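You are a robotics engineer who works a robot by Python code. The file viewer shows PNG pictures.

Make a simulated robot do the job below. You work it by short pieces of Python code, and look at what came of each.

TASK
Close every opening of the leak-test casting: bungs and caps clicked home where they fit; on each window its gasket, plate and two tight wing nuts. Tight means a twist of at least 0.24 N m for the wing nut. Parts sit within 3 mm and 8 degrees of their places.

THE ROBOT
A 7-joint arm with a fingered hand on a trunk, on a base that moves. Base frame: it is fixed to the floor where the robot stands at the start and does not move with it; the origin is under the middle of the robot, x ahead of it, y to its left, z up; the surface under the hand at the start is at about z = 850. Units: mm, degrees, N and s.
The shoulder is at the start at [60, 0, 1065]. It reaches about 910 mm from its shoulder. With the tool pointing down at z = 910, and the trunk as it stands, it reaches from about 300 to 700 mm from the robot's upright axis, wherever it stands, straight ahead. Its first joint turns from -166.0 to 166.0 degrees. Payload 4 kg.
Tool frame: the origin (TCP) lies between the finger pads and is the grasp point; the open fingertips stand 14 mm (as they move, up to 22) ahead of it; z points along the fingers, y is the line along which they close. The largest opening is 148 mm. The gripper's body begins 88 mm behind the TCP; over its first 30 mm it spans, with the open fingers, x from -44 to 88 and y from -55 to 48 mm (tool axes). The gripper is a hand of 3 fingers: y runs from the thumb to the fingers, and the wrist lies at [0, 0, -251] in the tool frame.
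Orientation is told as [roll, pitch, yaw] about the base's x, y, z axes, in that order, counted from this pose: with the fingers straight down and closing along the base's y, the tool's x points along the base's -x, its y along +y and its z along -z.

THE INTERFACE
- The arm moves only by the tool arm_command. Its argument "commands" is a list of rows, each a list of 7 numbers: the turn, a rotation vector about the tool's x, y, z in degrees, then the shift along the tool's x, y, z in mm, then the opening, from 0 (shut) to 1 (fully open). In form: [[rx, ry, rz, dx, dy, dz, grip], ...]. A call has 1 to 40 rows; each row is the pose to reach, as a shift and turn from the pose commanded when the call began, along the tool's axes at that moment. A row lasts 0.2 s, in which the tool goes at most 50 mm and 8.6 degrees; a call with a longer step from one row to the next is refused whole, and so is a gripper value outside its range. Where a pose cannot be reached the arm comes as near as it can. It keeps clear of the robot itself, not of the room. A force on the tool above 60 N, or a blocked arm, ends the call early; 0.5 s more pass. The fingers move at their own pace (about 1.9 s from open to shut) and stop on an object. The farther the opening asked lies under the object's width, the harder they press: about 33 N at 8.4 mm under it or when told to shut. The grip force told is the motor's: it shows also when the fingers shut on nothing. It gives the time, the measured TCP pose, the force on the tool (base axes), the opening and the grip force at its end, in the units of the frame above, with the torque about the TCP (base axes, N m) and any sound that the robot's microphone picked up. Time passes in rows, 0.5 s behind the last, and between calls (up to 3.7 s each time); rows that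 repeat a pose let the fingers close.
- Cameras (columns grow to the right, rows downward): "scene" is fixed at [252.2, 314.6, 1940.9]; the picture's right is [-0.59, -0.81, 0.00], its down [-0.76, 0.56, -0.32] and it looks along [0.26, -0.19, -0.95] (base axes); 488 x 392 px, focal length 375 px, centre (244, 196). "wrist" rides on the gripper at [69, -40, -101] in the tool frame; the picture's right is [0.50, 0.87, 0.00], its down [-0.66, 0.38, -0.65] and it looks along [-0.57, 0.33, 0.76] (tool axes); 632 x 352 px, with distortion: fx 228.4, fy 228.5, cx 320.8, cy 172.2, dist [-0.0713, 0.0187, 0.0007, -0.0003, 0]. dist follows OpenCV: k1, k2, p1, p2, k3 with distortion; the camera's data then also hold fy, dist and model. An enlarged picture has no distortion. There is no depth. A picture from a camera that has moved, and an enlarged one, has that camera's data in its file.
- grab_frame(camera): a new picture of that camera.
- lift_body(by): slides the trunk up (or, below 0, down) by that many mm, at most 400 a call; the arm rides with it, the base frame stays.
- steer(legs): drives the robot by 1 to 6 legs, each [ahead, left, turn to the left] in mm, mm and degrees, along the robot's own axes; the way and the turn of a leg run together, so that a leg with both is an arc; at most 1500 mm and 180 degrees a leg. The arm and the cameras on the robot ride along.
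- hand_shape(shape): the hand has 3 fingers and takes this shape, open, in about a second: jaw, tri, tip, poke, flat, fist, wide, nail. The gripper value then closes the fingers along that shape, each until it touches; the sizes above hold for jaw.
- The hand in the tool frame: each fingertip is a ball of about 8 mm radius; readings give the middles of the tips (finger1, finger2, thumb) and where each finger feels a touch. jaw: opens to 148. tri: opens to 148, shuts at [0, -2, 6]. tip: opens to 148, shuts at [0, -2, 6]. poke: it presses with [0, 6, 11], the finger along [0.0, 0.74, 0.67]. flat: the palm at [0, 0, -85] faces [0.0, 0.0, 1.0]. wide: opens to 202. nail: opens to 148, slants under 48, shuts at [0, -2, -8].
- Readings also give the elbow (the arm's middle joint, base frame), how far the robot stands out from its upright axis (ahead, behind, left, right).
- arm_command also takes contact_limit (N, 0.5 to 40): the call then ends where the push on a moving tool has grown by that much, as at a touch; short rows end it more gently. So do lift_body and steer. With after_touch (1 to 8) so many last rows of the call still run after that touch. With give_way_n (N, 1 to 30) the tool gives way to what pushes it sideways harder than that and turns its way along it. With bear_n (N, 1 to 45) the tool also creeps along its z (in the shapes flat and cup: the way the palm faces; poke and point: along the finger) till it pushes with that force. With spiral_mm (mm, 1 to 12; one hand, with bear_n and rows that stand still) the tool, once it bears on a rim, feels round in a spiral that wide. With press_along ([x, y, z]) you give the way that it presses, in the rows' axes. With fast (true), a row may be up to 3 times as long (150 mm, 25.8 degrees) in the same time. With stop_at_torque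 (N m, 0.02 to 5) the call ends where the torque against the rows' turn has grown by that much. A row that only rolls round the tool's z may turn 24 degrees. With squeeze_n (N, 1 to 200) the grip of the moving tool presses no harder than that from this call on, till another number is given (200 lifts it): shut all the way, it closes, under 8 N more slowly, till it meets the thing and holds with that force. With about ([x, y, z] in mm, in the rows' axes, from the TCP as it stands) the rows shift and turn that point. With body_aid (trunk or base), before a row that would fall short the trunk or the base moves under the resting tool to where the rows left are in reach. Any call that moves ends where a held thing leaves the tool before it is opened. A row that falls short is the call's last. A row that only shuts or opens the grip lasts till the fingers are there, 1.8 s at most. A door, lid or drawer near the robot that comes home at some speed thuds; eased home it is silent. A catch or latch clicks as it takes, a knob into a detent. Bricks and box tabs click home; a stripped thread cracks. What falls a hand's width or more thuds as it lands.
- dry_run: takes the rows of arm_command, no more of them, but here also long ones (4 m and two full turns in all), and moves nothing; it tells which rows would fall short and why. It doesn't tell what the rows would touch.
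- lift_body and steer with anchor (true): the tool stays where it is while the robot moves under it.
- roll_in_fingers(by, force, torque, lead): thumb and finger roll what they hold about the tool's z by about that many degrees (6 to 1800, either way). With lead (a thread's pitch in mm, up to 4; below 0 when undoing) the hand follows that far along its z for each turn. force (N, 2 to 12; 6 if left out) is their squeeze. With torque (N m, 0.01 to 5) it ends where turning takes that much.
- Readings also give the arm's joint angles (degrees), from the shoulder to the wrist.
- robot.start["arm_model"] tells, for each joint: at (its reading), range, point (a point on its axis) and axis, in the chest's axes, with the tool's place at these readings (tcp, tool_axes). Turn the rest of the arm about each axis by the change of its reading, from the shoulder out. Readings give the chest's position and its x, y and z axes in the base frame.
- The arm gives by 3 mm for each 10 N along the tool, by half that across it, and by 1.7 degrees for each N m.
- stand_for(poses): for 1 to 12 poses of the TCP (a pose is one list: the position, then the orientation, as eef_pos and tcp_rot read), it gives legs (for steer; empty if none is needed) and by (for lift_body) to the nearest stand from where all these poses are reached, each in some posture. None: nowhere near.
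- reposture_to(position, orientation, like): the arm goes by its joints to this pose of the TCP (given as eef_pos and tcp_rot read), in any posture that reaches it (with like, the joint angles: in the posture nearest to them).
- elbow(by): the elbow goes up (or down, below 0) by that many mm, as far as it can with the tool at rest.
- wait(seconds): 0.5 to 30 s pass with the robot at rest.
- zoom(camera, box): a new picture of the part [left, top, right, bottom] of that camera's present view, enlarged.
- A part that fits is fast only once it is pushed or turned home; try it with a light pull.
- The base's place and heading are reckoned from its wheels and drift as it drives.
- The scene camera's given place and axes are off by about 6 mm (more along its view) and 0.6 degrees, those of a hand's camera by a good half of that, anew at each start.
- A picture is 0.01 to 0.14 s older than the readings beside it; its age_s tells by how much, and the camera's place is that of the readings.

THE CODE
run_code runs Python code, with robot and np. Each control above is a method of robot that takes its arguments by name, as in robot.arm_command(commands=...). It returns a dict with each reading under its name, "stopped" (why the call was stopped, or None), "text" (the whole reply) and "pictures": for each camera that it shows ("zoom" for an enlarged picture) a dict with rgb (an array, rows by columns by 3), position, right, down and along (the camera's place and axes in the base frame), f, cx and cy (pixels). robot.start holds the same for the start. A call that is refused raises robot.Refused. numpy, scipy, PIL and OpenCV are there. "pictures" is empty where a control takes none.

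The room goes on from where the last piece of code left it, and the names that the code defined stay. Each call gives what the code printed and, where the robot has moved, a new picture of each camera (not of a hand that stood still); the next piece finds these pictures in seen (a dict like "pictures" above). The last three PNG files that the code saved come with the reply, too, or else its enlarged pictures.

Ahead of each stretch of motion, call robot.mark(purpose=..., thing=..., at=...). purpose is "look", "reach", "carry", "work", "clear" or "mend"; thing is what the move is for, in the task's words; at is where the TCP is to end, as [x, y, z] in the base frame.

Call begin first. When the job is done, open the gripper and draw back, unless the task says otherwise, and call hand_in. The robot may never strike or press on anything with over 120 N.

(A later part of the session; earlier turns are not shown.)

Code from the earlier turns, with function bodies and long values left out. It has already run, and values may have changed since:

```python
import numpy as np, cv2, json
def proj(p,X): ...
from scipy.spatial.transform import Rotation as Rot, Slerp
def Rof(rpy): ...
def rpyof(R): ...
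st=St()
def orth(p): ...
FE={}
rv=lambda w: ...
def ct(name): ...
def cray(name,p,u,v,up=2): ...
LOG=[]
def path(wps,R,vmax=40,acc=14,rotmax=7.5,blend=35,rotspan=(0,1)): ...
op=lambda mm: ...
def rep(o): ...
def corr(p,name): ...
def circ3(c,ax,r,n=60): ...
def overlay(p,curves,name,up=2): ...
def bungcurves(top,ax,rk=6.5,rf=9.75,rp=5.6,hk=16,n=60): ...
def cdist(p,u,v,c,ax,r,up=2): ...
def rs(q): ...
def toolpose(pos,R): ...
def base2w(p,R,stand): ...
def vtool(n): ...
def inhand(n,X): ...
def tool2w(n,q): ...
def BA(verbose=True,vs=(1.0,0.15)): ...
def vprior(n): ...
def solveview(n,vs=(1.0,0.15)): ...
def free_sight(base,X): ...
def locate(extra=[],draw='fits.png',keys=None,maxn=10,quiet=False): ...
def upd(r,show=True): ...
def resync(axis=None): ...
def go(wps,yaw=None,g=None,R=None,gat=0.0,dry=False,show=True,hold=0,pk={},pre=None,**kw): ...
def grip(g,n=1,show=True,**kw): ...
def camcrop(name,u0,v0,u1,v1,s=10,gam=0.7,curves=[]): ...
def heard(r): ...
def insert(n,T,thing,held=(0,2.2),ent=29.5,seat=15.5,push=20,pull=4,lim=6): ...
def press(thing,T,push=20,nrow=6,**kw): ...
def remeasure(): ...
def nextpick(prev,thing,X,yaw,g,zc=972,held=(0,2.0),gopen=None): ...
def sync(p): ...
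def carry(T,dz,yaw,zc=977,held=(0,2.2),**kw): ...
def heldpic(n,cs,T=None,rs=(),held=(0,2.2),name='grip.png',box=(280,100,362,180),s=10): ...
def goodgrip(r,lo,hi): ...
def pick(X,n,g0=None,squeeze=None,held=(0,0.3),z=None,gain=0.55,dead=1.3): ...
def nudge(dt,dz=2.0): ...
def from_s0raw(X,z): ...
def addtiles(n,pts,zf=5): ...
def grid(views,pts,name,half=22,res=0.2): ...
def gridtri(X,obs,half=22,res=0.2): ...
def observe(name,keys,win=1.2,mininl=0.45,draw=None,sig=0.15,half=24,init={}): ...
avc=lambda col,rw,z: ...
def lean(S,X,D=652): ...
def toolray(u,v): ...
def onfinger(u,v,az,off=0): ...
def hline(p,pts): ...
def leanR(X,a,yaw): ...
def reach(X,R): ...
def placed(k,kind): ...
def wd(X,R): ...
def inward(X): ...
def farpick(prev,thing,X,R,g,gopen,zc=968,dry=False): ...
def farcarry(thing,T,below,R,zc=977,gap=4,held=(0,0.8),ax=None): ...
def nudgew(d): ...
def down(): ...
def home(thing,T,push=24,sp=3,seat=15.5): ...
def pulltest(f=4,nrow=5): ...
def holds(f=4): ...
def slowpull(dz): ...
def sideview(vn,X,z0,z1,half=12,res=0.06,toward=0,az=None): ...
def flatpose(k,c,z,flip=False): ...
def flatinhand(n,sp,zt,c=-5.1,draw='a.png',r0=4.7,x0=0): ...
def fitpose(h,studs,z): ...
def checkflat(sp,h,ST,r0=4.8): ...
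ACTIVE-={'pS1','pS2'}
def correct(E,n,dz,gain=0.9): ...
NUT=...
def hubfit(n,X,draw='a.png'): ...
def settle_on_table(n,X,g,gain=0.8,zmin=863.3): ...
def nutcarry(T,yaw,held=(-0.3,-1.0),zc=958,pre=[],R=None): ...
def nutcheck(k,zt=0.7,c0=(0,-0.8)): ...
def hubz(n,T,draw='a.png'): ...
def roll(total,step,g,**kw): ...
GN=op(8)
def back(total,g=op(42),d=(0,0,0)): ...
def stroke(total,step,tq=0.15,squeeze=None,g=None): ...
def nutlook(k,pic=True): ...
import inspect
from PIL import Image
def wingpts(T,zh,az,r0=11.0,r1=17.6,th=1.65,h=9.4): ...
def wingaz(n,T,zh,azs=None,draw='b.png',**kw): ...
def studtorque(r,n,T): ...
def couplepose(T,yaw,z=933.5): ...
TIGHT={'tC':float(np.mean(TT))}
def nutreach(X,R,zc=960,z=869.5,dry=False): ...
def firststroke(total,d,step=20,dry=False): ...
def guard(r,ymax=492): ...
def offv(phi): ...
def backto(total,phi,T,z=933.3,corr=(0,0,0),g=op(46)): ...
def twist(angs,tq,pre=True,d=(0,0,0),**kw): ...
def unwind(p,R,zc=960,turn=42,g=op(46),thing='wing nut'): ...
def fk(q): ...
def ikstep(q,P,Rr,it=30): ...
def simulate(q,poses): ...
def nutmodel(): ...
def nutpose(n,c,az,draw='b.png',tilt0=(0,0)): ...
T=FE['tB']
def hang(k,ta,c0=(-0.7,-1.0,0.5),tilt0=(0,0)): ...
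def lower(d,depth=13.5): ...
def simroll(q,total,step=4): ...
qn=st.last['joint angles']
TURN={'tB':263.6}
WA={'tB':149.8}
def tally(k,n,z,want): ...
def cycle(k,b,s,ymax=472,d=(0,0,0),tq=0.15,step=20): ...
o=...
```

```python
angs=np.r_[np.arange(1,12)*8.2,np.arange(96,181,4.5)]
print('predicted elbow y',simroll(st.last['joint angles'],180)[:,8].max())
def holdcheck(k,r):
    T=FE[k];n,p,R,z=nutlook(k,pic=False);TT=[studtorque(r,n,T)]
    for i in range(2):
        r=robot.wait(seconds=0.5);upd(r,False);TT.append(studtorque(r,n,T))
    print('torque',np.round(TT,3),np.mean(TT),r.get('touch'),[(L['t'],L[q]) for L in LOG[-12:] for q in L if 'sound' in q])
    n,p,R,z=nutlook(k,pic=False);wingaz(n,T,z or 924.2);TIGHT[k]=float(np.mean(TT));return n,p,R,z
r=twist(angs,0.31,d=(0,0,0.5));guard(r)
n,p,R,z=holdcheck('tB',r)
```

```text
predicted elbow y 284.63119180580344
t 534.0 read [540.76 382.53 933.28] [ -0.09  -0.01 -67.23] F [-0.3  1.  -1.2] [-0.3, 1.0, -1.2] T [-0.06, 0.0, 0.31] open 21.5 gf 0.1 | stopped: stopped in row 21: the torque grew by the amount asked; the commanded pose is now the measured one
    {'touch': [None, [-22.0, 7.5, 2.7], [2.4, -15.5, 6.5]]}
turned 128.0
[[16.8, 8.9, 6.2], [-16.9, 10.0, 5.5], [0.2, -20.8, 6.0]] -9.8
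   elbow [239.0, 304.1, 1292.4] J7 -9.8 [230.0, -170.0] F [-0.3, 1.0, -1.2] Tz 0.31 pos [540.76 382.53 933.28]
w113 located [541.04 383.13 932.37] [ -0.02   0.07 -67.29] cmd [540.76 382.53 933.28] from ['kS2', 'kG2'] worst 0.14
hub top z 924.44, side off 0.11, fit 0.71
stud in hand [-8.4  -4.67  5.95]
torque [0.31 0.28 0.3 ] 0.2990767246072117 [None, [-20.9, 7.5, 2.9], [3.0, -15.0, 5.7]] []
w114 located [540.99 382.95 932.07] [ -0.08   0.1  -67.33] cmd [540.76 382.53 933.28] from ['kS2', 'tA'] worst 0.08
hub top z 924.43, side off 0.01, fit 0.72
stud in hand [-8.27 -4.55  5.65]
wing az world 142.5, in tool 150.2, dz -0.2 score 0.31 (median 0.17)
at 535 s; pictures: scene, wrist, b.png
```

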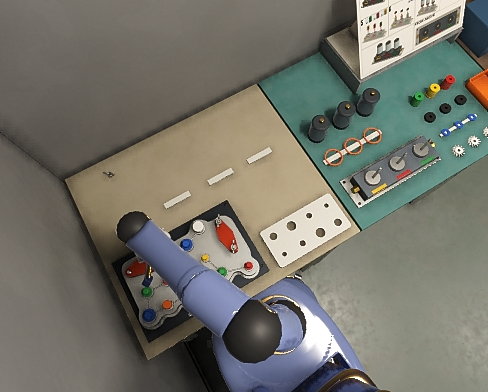

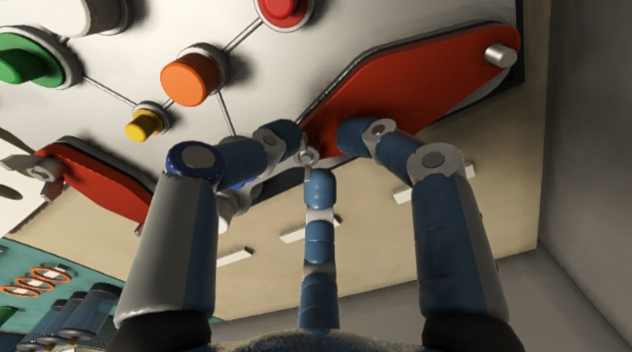

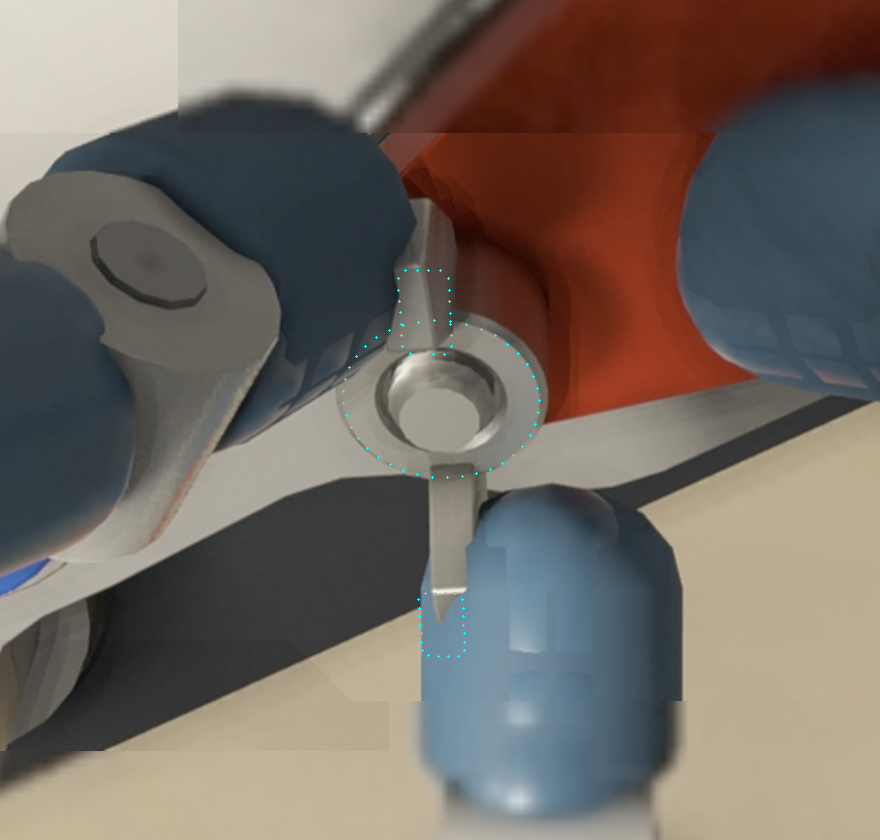

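```python
r=twist(np.array([3.,6.]),0.1,pre=False);guard(r)
n,p,R,z=holdcheck('tB',r)
def ikstep2(q,P,Rr):
    q=ikstep(q,P,Rr)
    for _ in range(60):
        ex=np.zeros(7)
        for j,m in((0,141),(2,123)):
            if abs(q[j])>m: ex[j]=q[j]-np.sign(q[j])*m
        if np.abs(ex).max()<0.2: break
        p_,R_,pts,axs=fk(q);J=np.r_[np.cross(axs,(p_-pts)/1000).T,axs.T];nv=np.linalg.svd(J)[2][-1]
        s=-(nv@ex)/max((nv[ex!=0]**2).sum(),1e-3);q=ikstep(q+nv*np.clip(s,-2,2),P,Rr)
    return q
def simulate2(q,poses):
    out=[]
    for P,Rr,*_ in poses: q=ikstep2(q,P,Rr);out.append(np.r_[q,fk(q)[2][3]])
    return np.array(out)
np.set_printoptions(suppress=True,precision=0,linewidth=160)
keep=(st.p.copy(),st.R.copy());XA,azA=NUT['nA'];RA=leanR(XA,11,-16.5);TA=FE['tA']
try:
  for name,qs in(('flipped',st.last['joint angles']),('normal',[-23,4,0,112,0,64,-10])):
    st.p=np.array([541.,380,960]);st.R=Rof([0,0,-31]);q=ikstep(qs,st.p,st.R,it=200);print(name,q)
    Q=np.array([XA[0],XA[1],871.]);u=inward(Q);pa=path([Q+u*70+[0,0,85],Q+u*8+[0,0,42],Q],RA,blend=40,rotspan=(0,0.8),acc=10)
    S=simulate2(q,pa);print(' reach',S[-1],'max y',S[:,8].max(),'wd',max(wd(a,b) for a,b,_ in pa))
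    st.p,st.R=Q,RA;pa=path([Q+u*10+[0,0,50],Q+u*70+[0,0,88],TA+[0,-30,32],TA+[0,0,15]],Rof([0,0,103]),blend=25,vmax=30,acc=7,rotspan=(0.1,0.92))
    S=simulate2(S[-1,:7],pa);print(' carry',S[-1],'max y',S[:,8].max())
    P,R0,_,_=fk(S[-1,:7]);S=simulate2(S[-1,:7],[(P-[0,0,13],R0@rv(np.array([0,0,a]))) for a in np.arange(0,181,4.)]);print(' stroke',S[-1],'max y',S[:,8].max())
finally:
    st.p,st.R=keep;np.set_printoptions(suppress=True,precision=2,linewidth=160)
```

```text
t 535.7 read [541.56 382.23 933.08] [ -0.19  -0.01 -73.23] F [ 0.7 -1.1 -2.4] [0.7, -1.1, -2.4] T [-0.01, 0.02, 0.37] open 22.4 gf 0.0 | stopped: 
    {'touch': [None, [-20.6, 7.7, 3.0], [2.3, -14.8, 5.1]]}
[[16.8, 8.9, 6.2], [-16.9, 10.0, 5.5], [0.2, -18.7, 5.4]] -4.8
   elbow [241.4, 306.7, 1294.1] J7 -4.8 [230.0, -170.0] F [0.7, -1.1, -2.4] Tz 0.37 pos [541.56 382.23 933.08]
w115 located [541.64 382.64 932.34] [ -0.11   0.01 -73.22] cmd [541.74 382.36 933.28] from ['tA', 'kS2', 'kL2', 'kG2'] worst 0.13
hub top z 924.40, side off 0.01, fit 0.78
stud in hand [-8.2  -4.21  5.93]
torque [0.36 0.39 0.34] 0.3619269539707311 [None, [-21.2, 7.1, 3.9], [3.0, -15.8, 5.5]] []
w116 located [541.57 382.6  932.42] [ -0.04   0.01 -73.2 ] cmd [541.74 382.36 933.28] from ['tA', 'kS2', 'kL2', 'kG2'] worst 0.14
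hub top z 924.42, side off 0.03, fit 0.72
stud in hand [-8.18 -4.14  6.01]
wing az world 136.5, in tool 150.3, dz 0.0 score 0.32 (median 0.17)
flipped [ 95.  -6. 115. 110.   6.  68. -41.]
 reach [ 146.  -75.   91.   41.   83.   90.  -81.  498.  384. 1051.] max y 391.35872139866257 wd 646.5796038010312
 carry [  87.  -54.   82.  100.   53.   91. -202.  228.  505. 1166.] max y 505.148696759366
 stroke [  94.  -79.   64.  101.   73.  113.  -34.  265.  557. 1044.] max y 557.4944719503959
normal [ -19.    3.    4.  110.   -0.   68. -138.]
 reach [ -17.   57.  -11.   41.   10.   72.  -64.  497.  315. 1120.] max y 315.2409744748006 wd 646.3327014069023
 carry [ -67.   16.  -37.  100.   10.   68.   91.  275.  335. 1280.] max y 341.93610976980017
 stroke [ -91.   31.  -74.  101.   32.   72.  252.  240.  418. 1247.] max y 417.741768669223
at 537 s; pictures: scene, wrist, b.png
```

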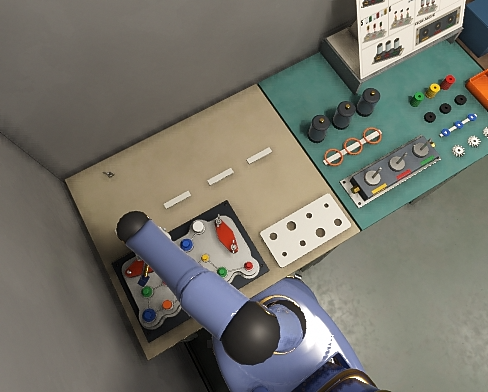

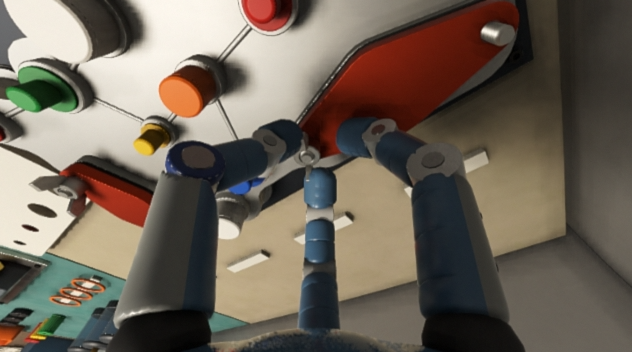

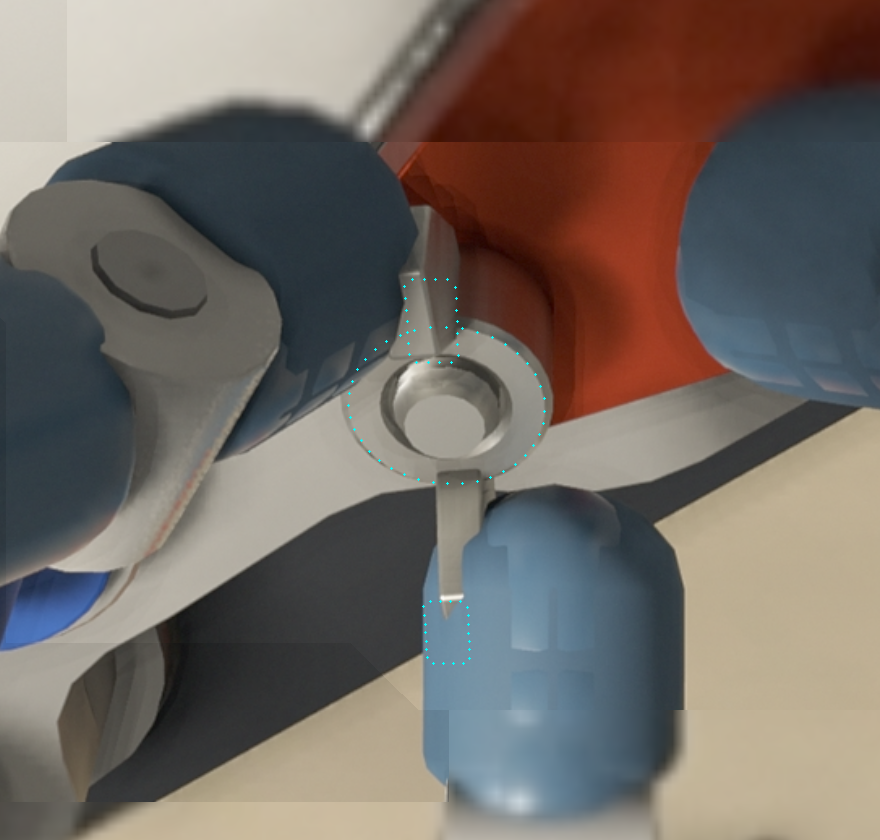

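```python
for q in([-23,4,0,112,0,64,-10],[-19,3,4,110,0,68,-138],[-19,3,4,110,0,68,-38],st.last['joint angles'],[-67,16,-37,100,10,68,91]):
    P,R0,pts,_=fk(np.array(q,float));print(q,P,rpyof(R0),pts[3])
print(ikstep([-23,4,0,112,0,64,-10],np.array([541.,380,960]),Rof([0,0,-31]),it=200))
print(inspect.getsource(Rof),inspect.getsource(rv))
```

```text
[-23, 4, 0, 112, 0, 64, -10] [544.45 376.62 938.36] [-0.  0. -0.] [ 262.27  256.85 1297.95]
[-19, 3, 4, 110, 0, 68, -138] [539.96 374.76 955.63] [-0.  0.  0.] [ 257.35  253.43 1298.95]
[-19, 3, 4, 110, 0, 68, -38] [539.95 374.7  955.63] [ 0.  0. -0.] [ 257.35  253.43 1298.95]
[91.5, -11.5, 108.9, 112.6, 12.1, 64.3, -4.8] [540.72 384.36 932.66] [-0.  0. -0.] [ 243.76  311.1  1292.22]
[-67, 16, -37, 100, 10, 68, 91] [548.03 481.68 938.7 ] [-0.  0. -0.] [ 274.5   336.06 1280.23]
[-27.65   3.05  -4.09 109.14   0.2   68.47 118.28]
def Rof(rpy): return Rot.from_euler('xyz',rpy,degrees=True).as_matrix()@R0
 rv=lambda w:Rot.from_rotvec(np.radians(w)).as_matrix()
at 537 s; pictures: none, as the robot has not moved
```

```python
R0=np.diag([-1.,1.,-1.])
import types,dis
def gnames(code):
    s={i.argval for i in dis.get_instructions(code) if i.opname=='LOAD_GLOBAL'}
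    for c_ in code.co_consts:
        if isinstance(c_,types.CodeType): s|=gnames(c_)
    return s
mine=set('T P Q S u d b o f C Rn az uu vv sg D t X tl u0 v0 L A B LL a g y ta N rows tx ok i z n p R r AM AP AX RNG CH q0 AL OFF GC TT TA XA RA keep qa qn Tb S2 tot dj im px nn zh yaw Rq angs opts phi foot c k pts p_ R_ name qs q pa t0 fk guard cycle lower hang tally twist unwind simulate minimize time'.split())
for nm_,fn_ in list(globals().items()):
    if isinstance(fn_,types.FunctionType) and fn_.__globals__ is globals():
        hit=gnames(fn_.__code__)&mine
        if hit: print(nm_,hit)
print(rpyof(st.R),rpyof(Rof(st.last['tcp_rot'])),st.p)
np.set_printoptions(suppress=True,precision=0,linewidth=160)
keep=(st.p.copy(),st.R.copy());RA=leanR(XA,11,-16.5)
try:
    st.p=np.array([560.,380,990]);st.R=Rof([0,0,-31]);q=ikstep([-23,4,0,112,0,64,-36],st.p,st.R,it=200);print(q)
    Q=np.array([XA[0],XA[1],871.]);u=inward(Q);pa=path([Q+u*70+[0,0,85],Q+u*8+[0,0,42],Q],RA,blend=40,rotspan=(0,0.8),acc=10)
    S=simulate2(q,pa);print(' reach',S[-1],'max y',S[:,8].max(),'wd',max(wd(a,b) for a,b,_ in pa))
    st.p,st.R=Q,RA;pa=path([Q+u*10+[0,0,50],Q+u*70+[0,0,88],TA+[0,-30,32],TA+[0,0,15]],Rof([0,0,103]),blend=25,vmax=30,acc=7,rotspan=(0.1,0.92))
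    S=simulate2(S[-1,:7],pa);print(' carry',S[-1],'max y',S[:,8].max())
    Pz,Rz,_,_=fk(S[-1,:7]);S=simulate2(S[-1,:7],[(Pz-[0,0,13],Rz@rv(np.array([0,0,a]))) for a in np.arange(0,181,4.)]);print(' stroke',S[-1],'max y',S[:,8].max())
    # joint-space way from the flipped to the normal posture
    qf=ikstep(st.last['joint angles'],np.array([541.,380,975]),Rof([0,0,-31]),it=200);print(qf)
    for s_ in np.linspace(0,1,9):
        Pz,Rz,pts,_=fk(qf+(q-qf)*s_);print(Pz,rpyof(Rz),pts[3])
finally:
    st.p,st.R=keep;np.set_printoptions(suppress=True,precision=2,linewidth=160)
```

```text
rs {'pts', 'n'}
toolray {'b'}
couplepose {'OFF'}
twist {'GC'}
unwind {'GC'}
guard {'AL'}
offv {'OFF'}
fk {'AX', 'CH', 'AM', 'q0', 'AP'}
ikstep {'fk'}
simulate {'fk'}
nutpose {'minimize'}
simroll {'fk', 'simulate'}
cycle {'guard', 'tally'}
ikstep2 {'fk'}
simulate2 {'fk'}
[ -0.09  -0.02 -73.23] [ -0.1   0.  -73.2] [541.74 382.36 933.28]
[-23.   4.  -0. 102.   0.  73. -36.]
 reach [ -13.   56.   -0.   41.    0.   72.  -60.  499.  303. 1121.] max y 303.124205807925 wd 646.5498626436131
 carry [ -13.   15.   28.  100.   -7.   68. -151.  317.  276. 1282.] max y 302.9684262088896
 stroke [ -33.   14.    3.  101.   -1.   65.   24.  304.  299. 1283.] max y 299.0988935936969
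[ 93.  -4. 114. 108.   4.  71. -40.]
[541. 380. 975.] [  0.  -0. -31.] [ 243.  272. 1299.]
[543. 380. 987.] [  1.  -1. -31.] [ 237.  266. 1300.]
[545. 380. 996.] [  3.  -1. -31.] [ 235.  259. 1301.]
[ 547.  379. 1001.] [  3.  -1. -31.] [ 237.  252. 1301.]
[ 549.  379. 1003.] [  4.  -0. -31.] [ 241.  247. 1301.]
[ 552.  379. 1002.] [  3.   0. -31.] [ 247.  245. 1301.]
[555. 379. 999.] [  3.   1. -31.] [ 253.  246. 1300.]
[558. 379. 994.] [  1.   1. -31.] [ 260.  250. 1299.]
[560. 380. 990.] [  0.  -0. -31.] [ 264.  257. 1298.]
at 537 s; pictures: none, as the robot has not moved
```

```python
T=FE['tB']
r=unwind(p,R,zc=972);guard(r)
ACTIVE.discard('tB')
n,p,R=locate(extra=[T+[0,0,2]],draw=None,keys=ACTIVE-{'kY2'});hubz(n,T,draw=None);wingaz(n,T,924.3)
goal=np.array([630.,378,985]);Rg=Rof([0,0,-26]);ql=ikstep([-19,16,0,90,0,74,-45],goal,Rg,it=200);print(ql)
qf=np.array(r['joint angles']);way=np.array([fk(qf+(ql-qf)*s_)[0] for s_ in np.linspace(0,1,11)]);print(way.round(0))
if not r['stopped'] and way[:,2].min()>962 and np.abs(way[:,1]-378).max()<70:
    off=st.m-np.array(r['eef_pos'])
    robot.mark(purpose='reach',thing='wing nut',at=[float(XA[0]),float(XA[1]),867.])
    r=robot.reposture_to(position=[float(v) for v in goal-off],orientation=[0,0,-26.],like=[float(v) for v in ql]);upd(r);guard(r);print(r['joint angles'])
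    n,p,R=locate(extra=[XA],draw=None,keys=ACTIVE-{'kY2'})
```

```text
t 538.4 read [532.75 381.04 971.48] [ -0.2   -0.01 -31.53] F [-0.8  0.3 -0.3] [-0.8, 0.3, -0.3] T [0.01, 0.01, 0.01] open 46.0 gf 0.1 | stopped: 
   elbow [236.5, 265.0, 1300.2] J7 -37.2 [270.0, -130.0] F [-0.8, 0.3, -0.3] Tz 0.01 pos [532.75 381.04 971.48]
w117 located [534.36 381.71 970.39] [ -0.07  -0.02 -31.72] cmd [534.85 381.44 972.  ] from ['kS2', 'kR1', 'kG1'] worst 0.30
hub top z 924.92, side off 0.14, fit 0.55
wing az world 144.0, in tool 4.3, dz 0.0 score 0.48 (median 0.14)
[-18.91  15.38  -0.04  88.81   0.01  75.8  -45.13]
[[ 534.  383.  970.]
 [ 543.  383.  988.]
 [ 552.  382. 1002.]
 [ 562.  380. 1011.]
 [ 572.  378. 1015.]
 [ 582.  376. 1015.]
 [ 593.  375. 1011.]
 [ 603.  374. 1005.]
 [ 613.  375.  997.]
 [ 622.  376.  990.]
 [ 630.  378.  985.]]
t 541.5 read [629.15 377.4  985.5 ] [  0.2   -0.11 -26.13] F [-0.2  0.  -0.4] [-0.2, 0.0, -0.4] T [0.0, 0.01, -0.01] open 46.0 gf 0.2 | stopped: 
   elbow [325.1, 265.3, 1279.1] J7 -44.3 None F [-0.2, 0.0, -0.4] Tz -0.01 pos [629.15 377.4  985.5 ]
[-15.5, 15.4, 4.3, 88.9, -1.0, 75.5, -44.3]
w118 located [630.16 377.49 984.88] [  0.24  -0.09 -26.07] cmd [534.85 381.44 972.  ] from [] worst 0.00
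at 542 s; pictures: scene, wrist, b.png
```

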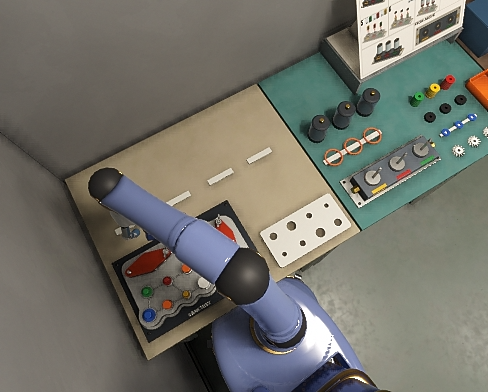

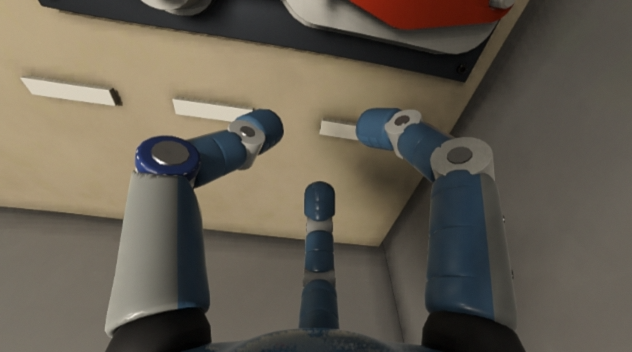

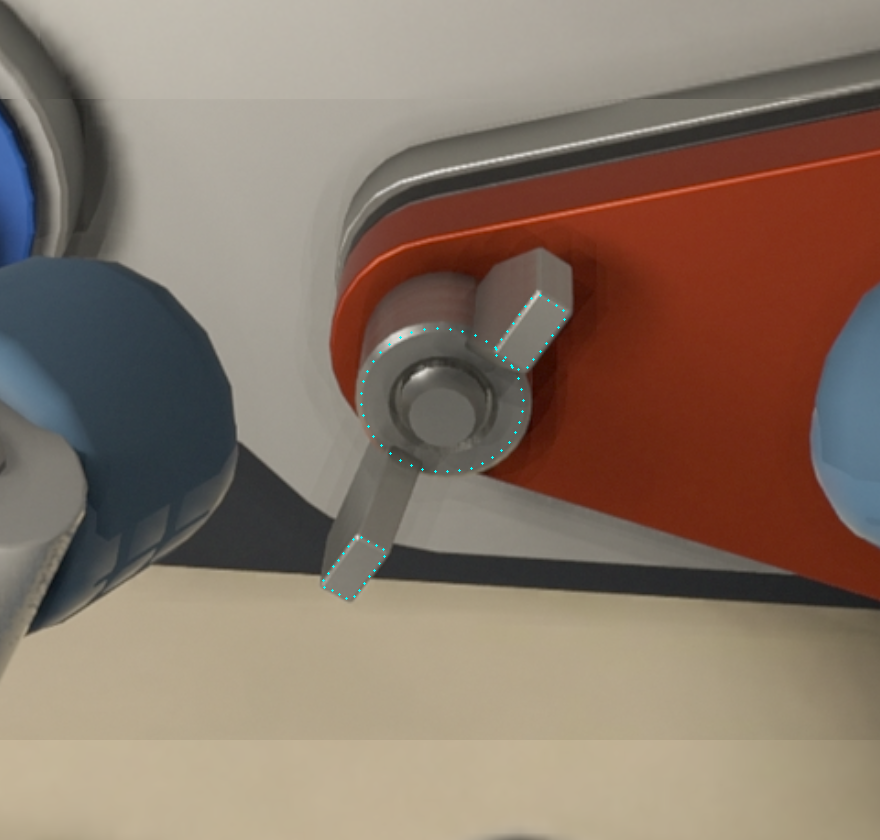

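```python
st.p=goal.copy();st.R=Rg.copy()
r=nutreach(XA,RA,z=874.0);guard(r);print(r['joint angles'])
n,p,R=locate(extra=[XA],draw=None,keys=ACTIVE-{'kY2'})
f=hubfit(n,XA);print(f and (f['c'],f['r'],f['inl'],inhand(n,f['c'])))
C,Rn=nutpose(n,f['c'] if f else XA,azA)
```

```text
wrist distance 647 every row is in reach
t 544.0 read [860.68 388.19 873.05] [  5.3   -9.41 -17.23] F [-0.8 -0.9 -1. ] [-0.8, -0.9, -1.0] T [0.01, 0.0, 0.0] open 46.0 gf 0.1 | stopped: 
   elbow [497.5, 298.0, 1119.8] J7 -59.2 [240.0, -120.0] F [-0.8, -0.9, -1.0] Tz 0.0 pos [860.68 388.19 873.05]
[-12.9, 56.4, 2.0, 40.3, -2.0, 72.6, -59.2]
w119 located [861.98 388.62 872.41] [  5.3   -9.41 -17.2 ] cmd [861.6  387.65 874.  ] from [] worst 0.00
(array([863.13, 389.37, 864.  ]), np.float64(7.301458474920481), np.float64(0.6291666666666667), array([0.51, 0.27, 8.5 ]))
  score 0.268 hub [864.95 389.67 862.33] in hand [-0.84  0.92 10.48] axis [-0.03  0.01  1.  ] tilt 1.8 az 44.9
  score 0.265 hub [865.39 389.94 861.82] in hand [-1.1   1.25 11.08] axis [-0.02 -0.02  1.  ] tilt 1.4 az 45.3
  score 0.265 hub [865.59 389.98 861.64] in hand [-1.24  1.33 11.29] axis [-0.01 -0.02  1.  ] tilt 1.5 az 45.3
at 544 s; pictures: scene, wrist, a.png, b.png
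```

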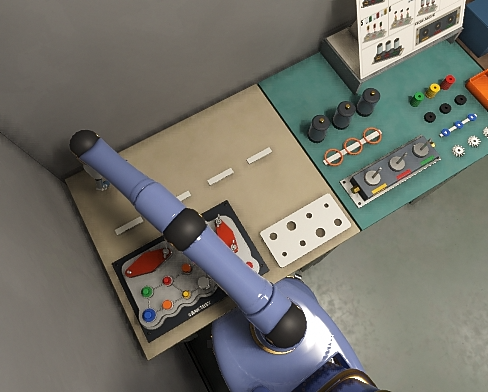

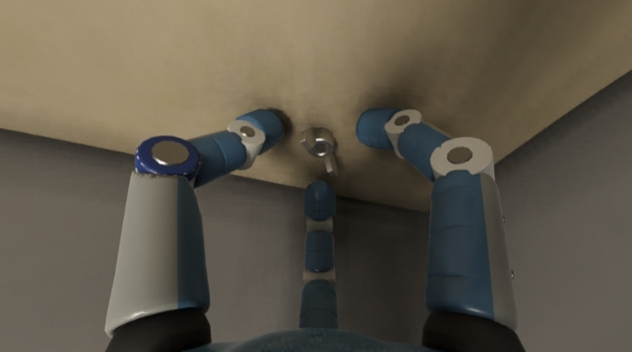

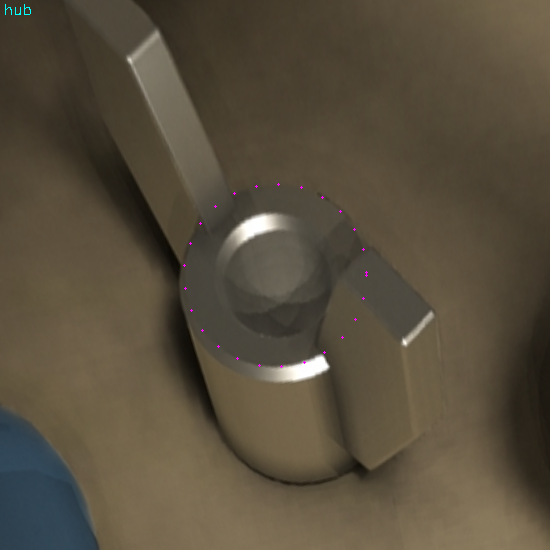

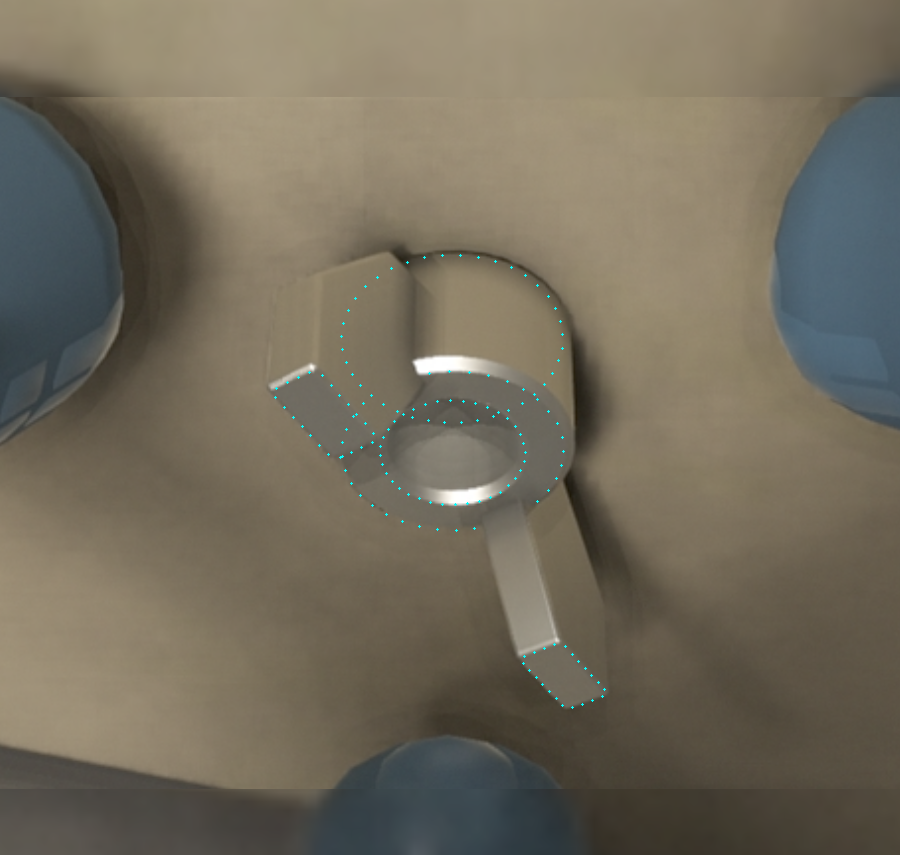

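```python
st.p[2]+=0.4*((p[2]+st.m[2])/2-st.p[2])
d=np.array([0.9,-0.1,0])
r=go([st.p+d+[0,0,-1.5],[st.p[0]+d[0],st.p[1]+d[1],865.6]],g=op(34),contact_limit=2.2,pk=dict(vmax=2.0,acc=2.0,blend=0.5))
n,p,R=locate(extra=[XA],draw=None,keys=ACTIVE-{'kY2'});f=hubfit(n,np.array([863.3,389.4,863.8]),draw=None);print(f and (f['c'],inhand(n,f['c'])))
if r['stopped'] or st.m[2]<867.5:
    r=grip(GN,squeeze_n=9);print(r['fingertips'])
    n,p,R=locate(extra=[XA],draw=None,keys=ACTIVE-{'kY2'})
    f=hubfit(n,np.array([863.3,389.4,864.]));print(f and (f['c'],f['r'],f['inl'],inhand(n,f['c'])))
    C,Rn=nutpose(n,f['c'] if f else XA,azA+1)
```

```text
t 545.7 read [862.38 389.39 868.55] [  5.3   -9.51 -17.23] F [0.2 0.  1.9] [0.2, 0.0, 1.9] T [0.01, 0.0, 0.0] open 34.1 gf 0.1 | stopped: stopped in row 5: the force on the tool changed by as much as was asked; the commanded pose now lies on the ro
    {'touch': [None, None, [4.4, -27.0, 14.3]]}
w120 located [862.6  388.8  868.29] [  5.32  -9.5  -17.19] cmd [862.5  387.55 868.07] from [] worst 0.00
(array([863.75, 389.57, 863.8 ]), array([-0.12,  0.65,  4.65]))
t 546.7 read [862.48 386.69 869.35] [  5.3   -9.41 -17.23] F [-0.1   0.24  0.65] [0.4, 0.6, -0.8] T [-0.01, -0.01, -0.02] open 15.3 gf 8.3 | stopped: 
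    {'touch': [[7.1, 5.6, 6.1], [-6.9, 5.1, 5.9], [-0.5, -6.0, 4.8]]}
[[13.3, 6.4, 5.2], [-11.1, 5.8, 5.0], [0.5, -12.0, 4.4]]
w121 located [863.22 387.12 868.61] [  5.32  -9.46 -17.21] cmd [862.5  387.55 868.07] from [] worst 0.00
None
  score 0.173 hub [863.12 388.32 862.88] in hand [1.38 0.6  5.66] axis [-0.03  0.02  1.  ] tilt 1.9 az 44.1
  score 0.167 hub [863.37 388.01 863.56] in hand [0.95 0.44 5.02] axis [ 0.11 -0.03  0.99] tilt 6.4 az 46.8
  score 0.166 hub [863.24 388.13 863.84] in hand [1.06 0.54 4.73] axis [ 0.1  -0.04  0.99] tilt 6.3 az 43.5
at 547 s; pictures: scene, wrist, b.png
```

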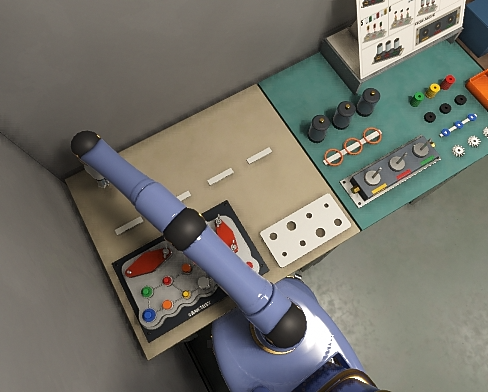

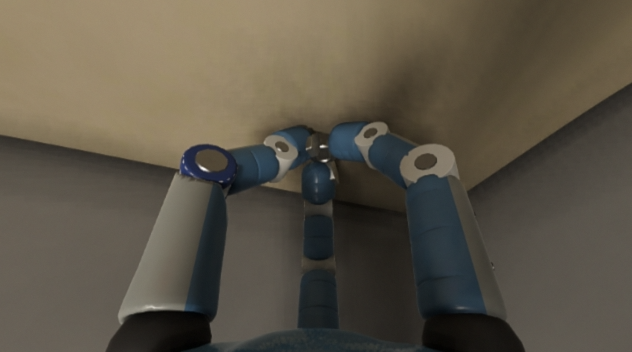

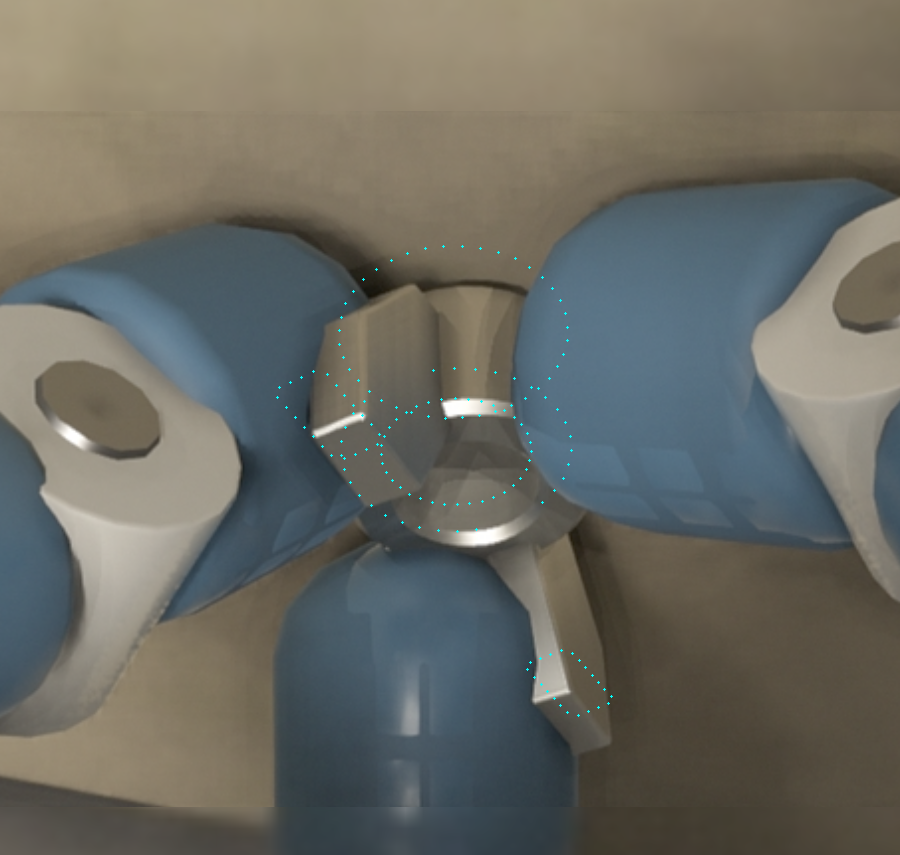

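```python
def pix2w(n,u,v,ztool):
    b_=ct(n)[-1];D=b_['along']+((u-320.8)/228.4)*b_['right']+((v-172.2)/228.4)*b_['down'];p_,R_=vtool(n)
    t_=(ztool-(b_['position']-p_)@R_[:,2])/(D@R_[:,2]);return b_['position']+t_*D
b_=ct(n)[-1];u_,v_=proj(dict(b_,dist=None,f=228.4,fy=228.4,cx=320.8,cy=172.2),C[None])[0]
c1=pix2w(n,int(u_)-50+474/9,int(v_)-50+494/9,3.5);print(c1,inhand(n,c1))
C,Rn=nutpose(n,c1,azA-4);print('axis in hand',R.T@Rn[:,2])
```

```text
[864.05 389.75 865.31] [0.53 2.44 3.5 ]
  score 0.275 hub [865.98 389.95 863.75] in hand [-0.98  3.04  5.39] axis [-0.05  0.04  1.  ] tilt 3.4 az 40.8
  score 0.264 hub [866.09 389.9  863.7 ] in hand [-1.08  3.02  5.46] axis [-0.03  0.01  1.  ] tilt 1.9 az 39.7
  score 0.234 hub [866.14 389.86 863.66] in hand [-1.14  2.99  5.51] axis [-0.02  0.01  1.  ] tilt 1.3 az 44.5
axis in hand [-0.11  0.11 -0.99]
at 547 s; pictures: b.png
```

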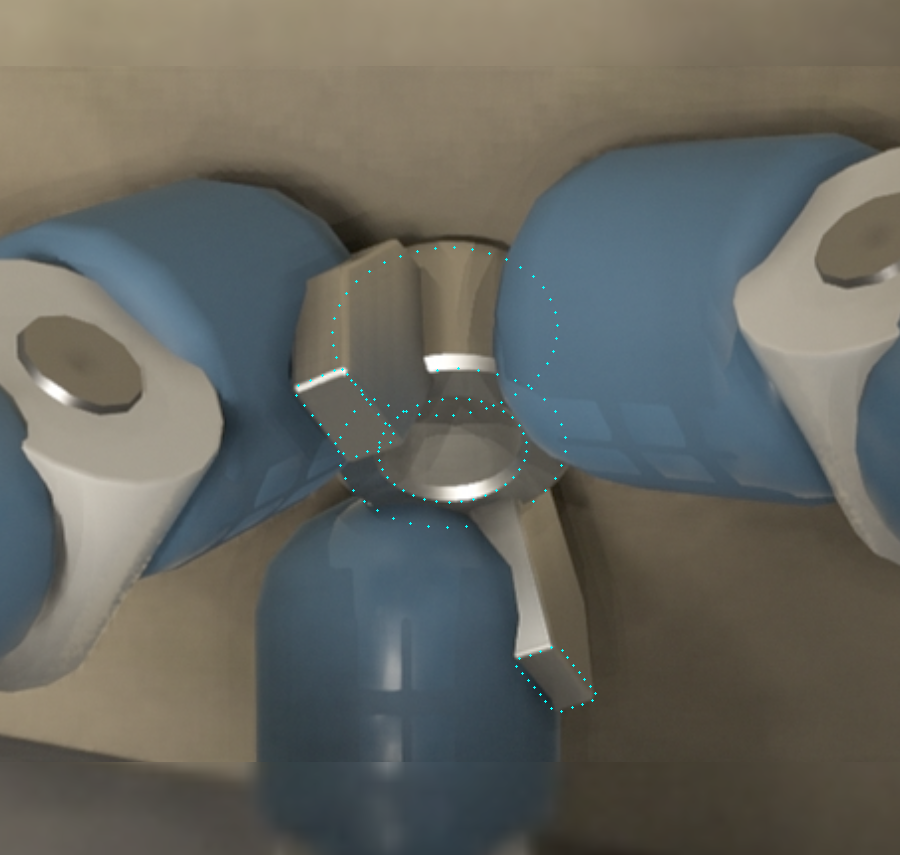

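```python
T=FE['tA'];uA=inward(XA)
robot.mark(purpose='carry',thing='wing nut',at=[float(T[0]),float(T[1]),933.])
r=go([st.p+uA*2+[0,0,12]],pk=dict(vmax=6,acc=4));print(r['fingertips'])
n,p,R=locate(extra=[st.p-[0,0,4]],draw=None,keys=ACTIVE-{'kY2'})
C,Rn=nutpose(n,tool2w(n,[-0.3,2.7,4.6]),41);print('axis in hand',R.T@Rn[:,2])
```

```text
t 548.0 read [860.88 387.19 880.05] [  5.3   -9.41 -17.23] F [-0.6 -0.5  0.3] [-0.6, -0.5, 0.3] T [0.01, 0.0, -0.01] open 14.4 gf 8.5 | stopped: 
    {'touch': [[7.8, 6.3, 5.6], [-6.7, 5.2, 6.3], [0.3, -6.2, 4.6]]}
[[13.3, 6.4, 5.2], [-11.1, 5.8, 5.0], [-0.5, -12.0, 5.1]]
w122 located [861.93 387.78 880.34] [  5.35  -9.5  -17.21] cmd [860.56 387.1  880.07] from [] worst 0.00
  score 0.275 hub [864.78 390.75 875.22] in hand [-0.97  3.17  5.68] axis [-0.04  0.02  1.  ] tilt 2.6 az 41.3
  score 0.269 hub [865.09 390.68 875.  ] in hand [-1.24  3.17  5.95] axis [-0.03  0.01  1.  ] tilt 2.0 az 40.3
  score 0.230 hub [864.92 390.33 875.52] in hand [-1.28  2.83  5.39] axis [ 0.06 -0.04  1.  ] tilt 4.0 az 46.3
axis in hand [-0.12  0.1  -0.99]
at 548 s; pictures: scene, wrist, b.png
```

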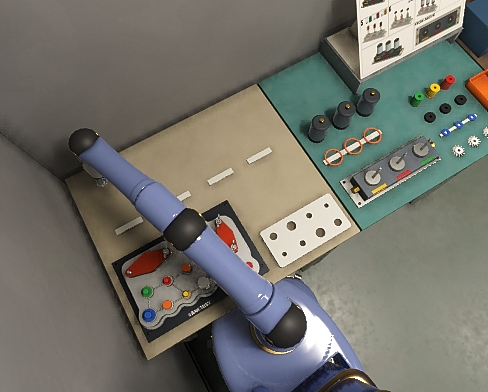

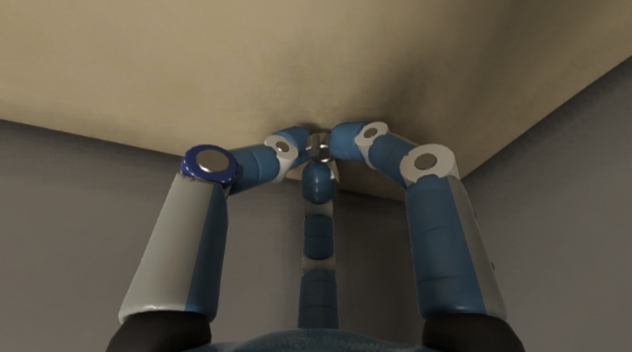

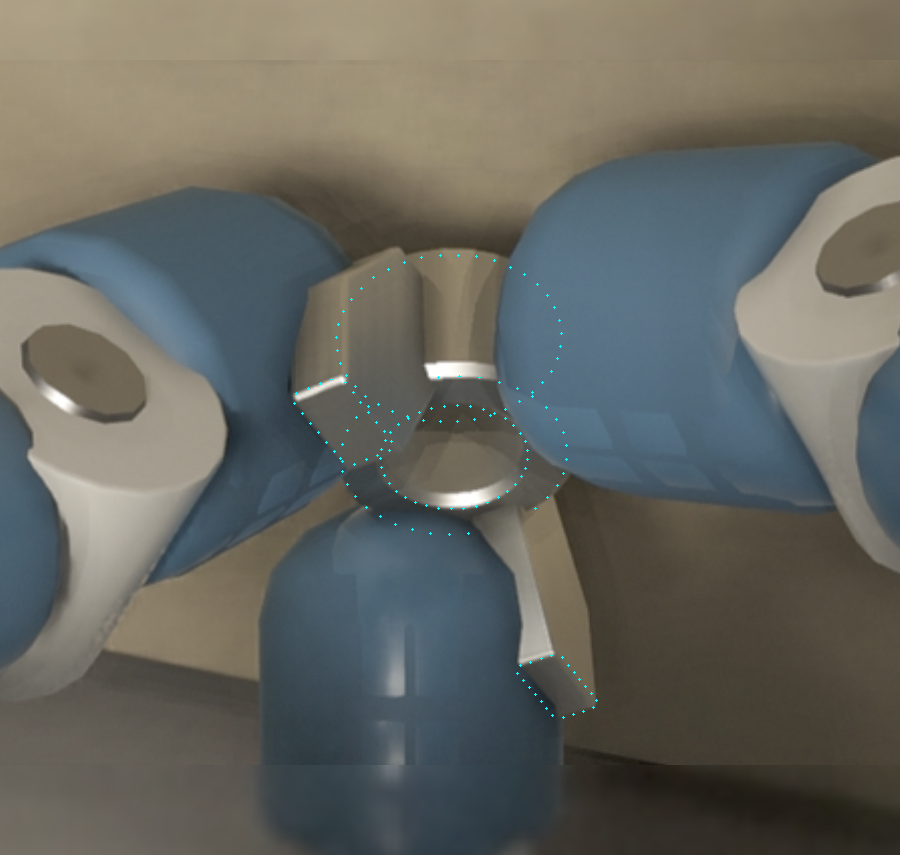

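```python
axh=np.array([-0.125,0.10,-0.987]);axh/=np.linalg.norm(axh);hubh=np.array([-0.7,2.9,5.2]);footh=hubh-11.3*axh
def upright(yaw,axh):
    Ry=Rof([0,0,yaw]);a_=Ry@axh;w_=np.cross(a_,[0,0,1.]);return Rot.from_rotvec(w_/np.linalg.norm(w_)*np.arccos(a_[2])).as_matrix()@Ry
RT=upright(102,axh);Q=T-RT@footh+[0,0,3.6];print(Q,rpyof(RT))
wps=[st.p+uA*10+[0,0,38],st.p+uA*70+[0,0,82],[Q[0],Q[1],962],Q];pk=dict(blend=25,vmax=28,acc=7,rotspan=(0.15,0.9))
pa=path(wps,RT,**pk);S=simulate2(st.last['joint angles'],pa);print(len(pa),'wd',max(wd(a,b) for a,b,_ in pa),S[-1].round(0),S[:,8].max())
tx=go(wps,R=RT,pk=pk,dry=True)[0];print(tx)
if tx.startswith('every row'):
    r=go(wps,R=RT,pk=pk);guard(r);print(r['fingertips'],r['joint angles'])
    n,p,R,C,Rn,foot=hang('tA',122,c0=hubh);print('axis in hand',R.T@Rn[:,2])
```

```text
[554.85 482.48 946.06] [  5.79  -7.18 101.64]
25 wd 645.291994320709 [  -3.   18.   34.   96.   -1.   71. -156.  339.  262. 1275.] 299.1144861931286
every row is in reach
fingertips at the last pose, as now bent (base frame): [[548.0, 466.0, 940.0], [544.0, 491.0, 943.0], [564.0, 483.0, 939.0]]
t 553.3 read [554.01 482.63 945.18] [  5.79  -7.2  101.58] F [-0.6 -0.6  0.3] [-0.6, -0.6, 0.3] T [-0.01, 0.0, -0.01] open 15.1 gf 8.8 | stopped: 
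    {'touch': [[7.0, 6.9, 6.4], [-6.7, 5.5, 6.2], [1.0, -6.9, 5.2]]}
   elbow [334.7, 254.0, 1274.2] J7 -155.2 [340.0, -20.0] F [-0.6, -0.6, 0.3] Tz -0.01 pos [554.01 482.63 945.18]
[[13.3, 6.4, 5.2], [-11.7, 6.6, 5.3], [-0.5, -11.0, 3.7]] [-2.5, 18.4, 35.2, 96.2, -1.7, 71.0, -155.2]
w123 located [554.39 482.67 944.4 ] [  5.76  -7.07 101.52] cmd [554.85 482.48 946.06] from ['kR1', 'kS2', 'kB1'] worst 0.37
  score 0.229 hub [548.49 485.39 936.74] in hand [-2.87  4.4   8.56] axis [-0.02 -0.02  1.  ] tilt 1.4 az -17.3
  score 0.227 hub [549.92 484.01 938.58] in hand [-1.48  3.49  6.43] axis [-0.01  0.01  1.  ] tilt 0.7 az -19.1
  score 0.223 hub [551.45 482.53 940.41] in hand [0.04 2.49 4.29] axis [ 0.01 -0.01  1.  ] tilt 0.8 az -18.7
foot - stud [-2.55  2.51 -0.76] hub - stud [-2.75  2.32 10.34]
axis in hand [-0.11  0.12 -0.99]
at 553 s; pictures: scene, wrist, a.png, b.png
```

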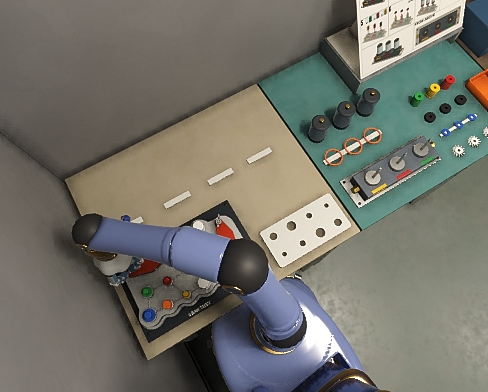

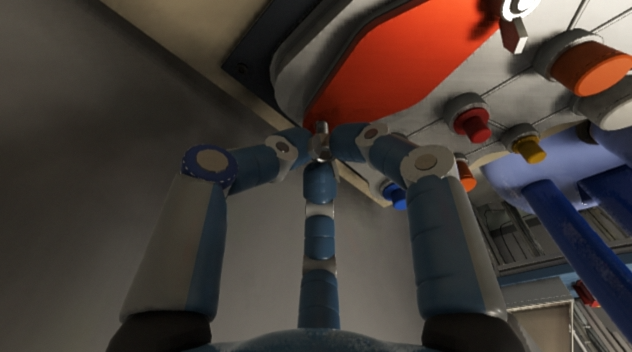

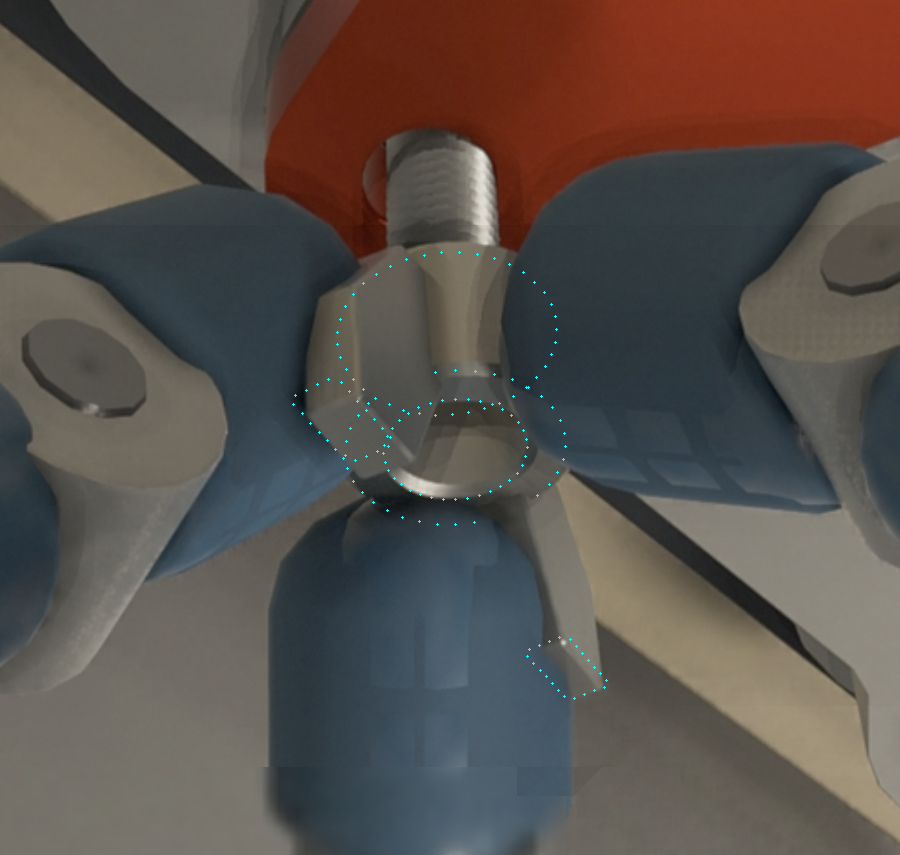

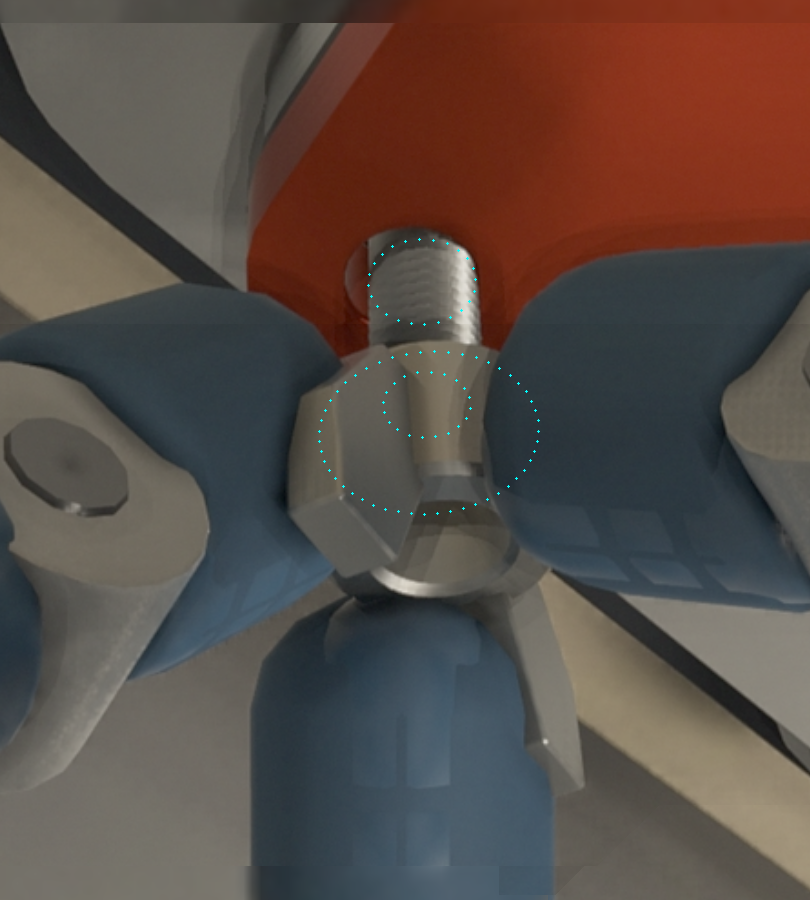

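```python
r=lower([0.6,0.0],depth=13.0);print(r['fingertips'])
n,p,R,z=nutlook('tA');print(tool2w(n,[-0.5,2.8,5.0]))
Image.fromarray(camcrop(n,275,95,365,195,s=9,curves=[circ3(T+[0,0,3.1],[0,0,1],7.35,50),circ3(T,[0,0,1],3,20),circ3(T-[0,0,13.2],[0,0,1],3.9,24)])).save('b.png')
```

```text
t 555.3 read [555.21 483.43 940.98] [  5.69  -7.2  101.58] F [-0.6 -1.2  1.4] [-0.6, -1.2, 1.4] T [0.04, 0.0, -0.06] open 15.2 gf 8.9 | stopped: stopped in row 8: the force on the tool changed by as much as was asked; the commanded pose now lies on the ro
    {'touch': [[6.7, 5.5, 5.1], [-7.3, 6.8, 5.6], [1.2, -6.5, 4.9]]}
[[13.3, 6.4, 5.2], [-11.5, 6.1, 5.1], [-0.5, -11.0, 3.7]]
w124 located [555.46 483.94 940.44] [  5.68  -7.11 101.48] cmd [555.45 482.48 940.63] from ['kR1', 'kS2', 'kB1'] worst 0.21
hub top z 924.60, side off 0.85, fit 0.28
stud in hand [ 1.75  2.9  14.28]
[552.03 484.34 935.84]
at 555 s; pictures: scene, wrist, a.png, b.png
```

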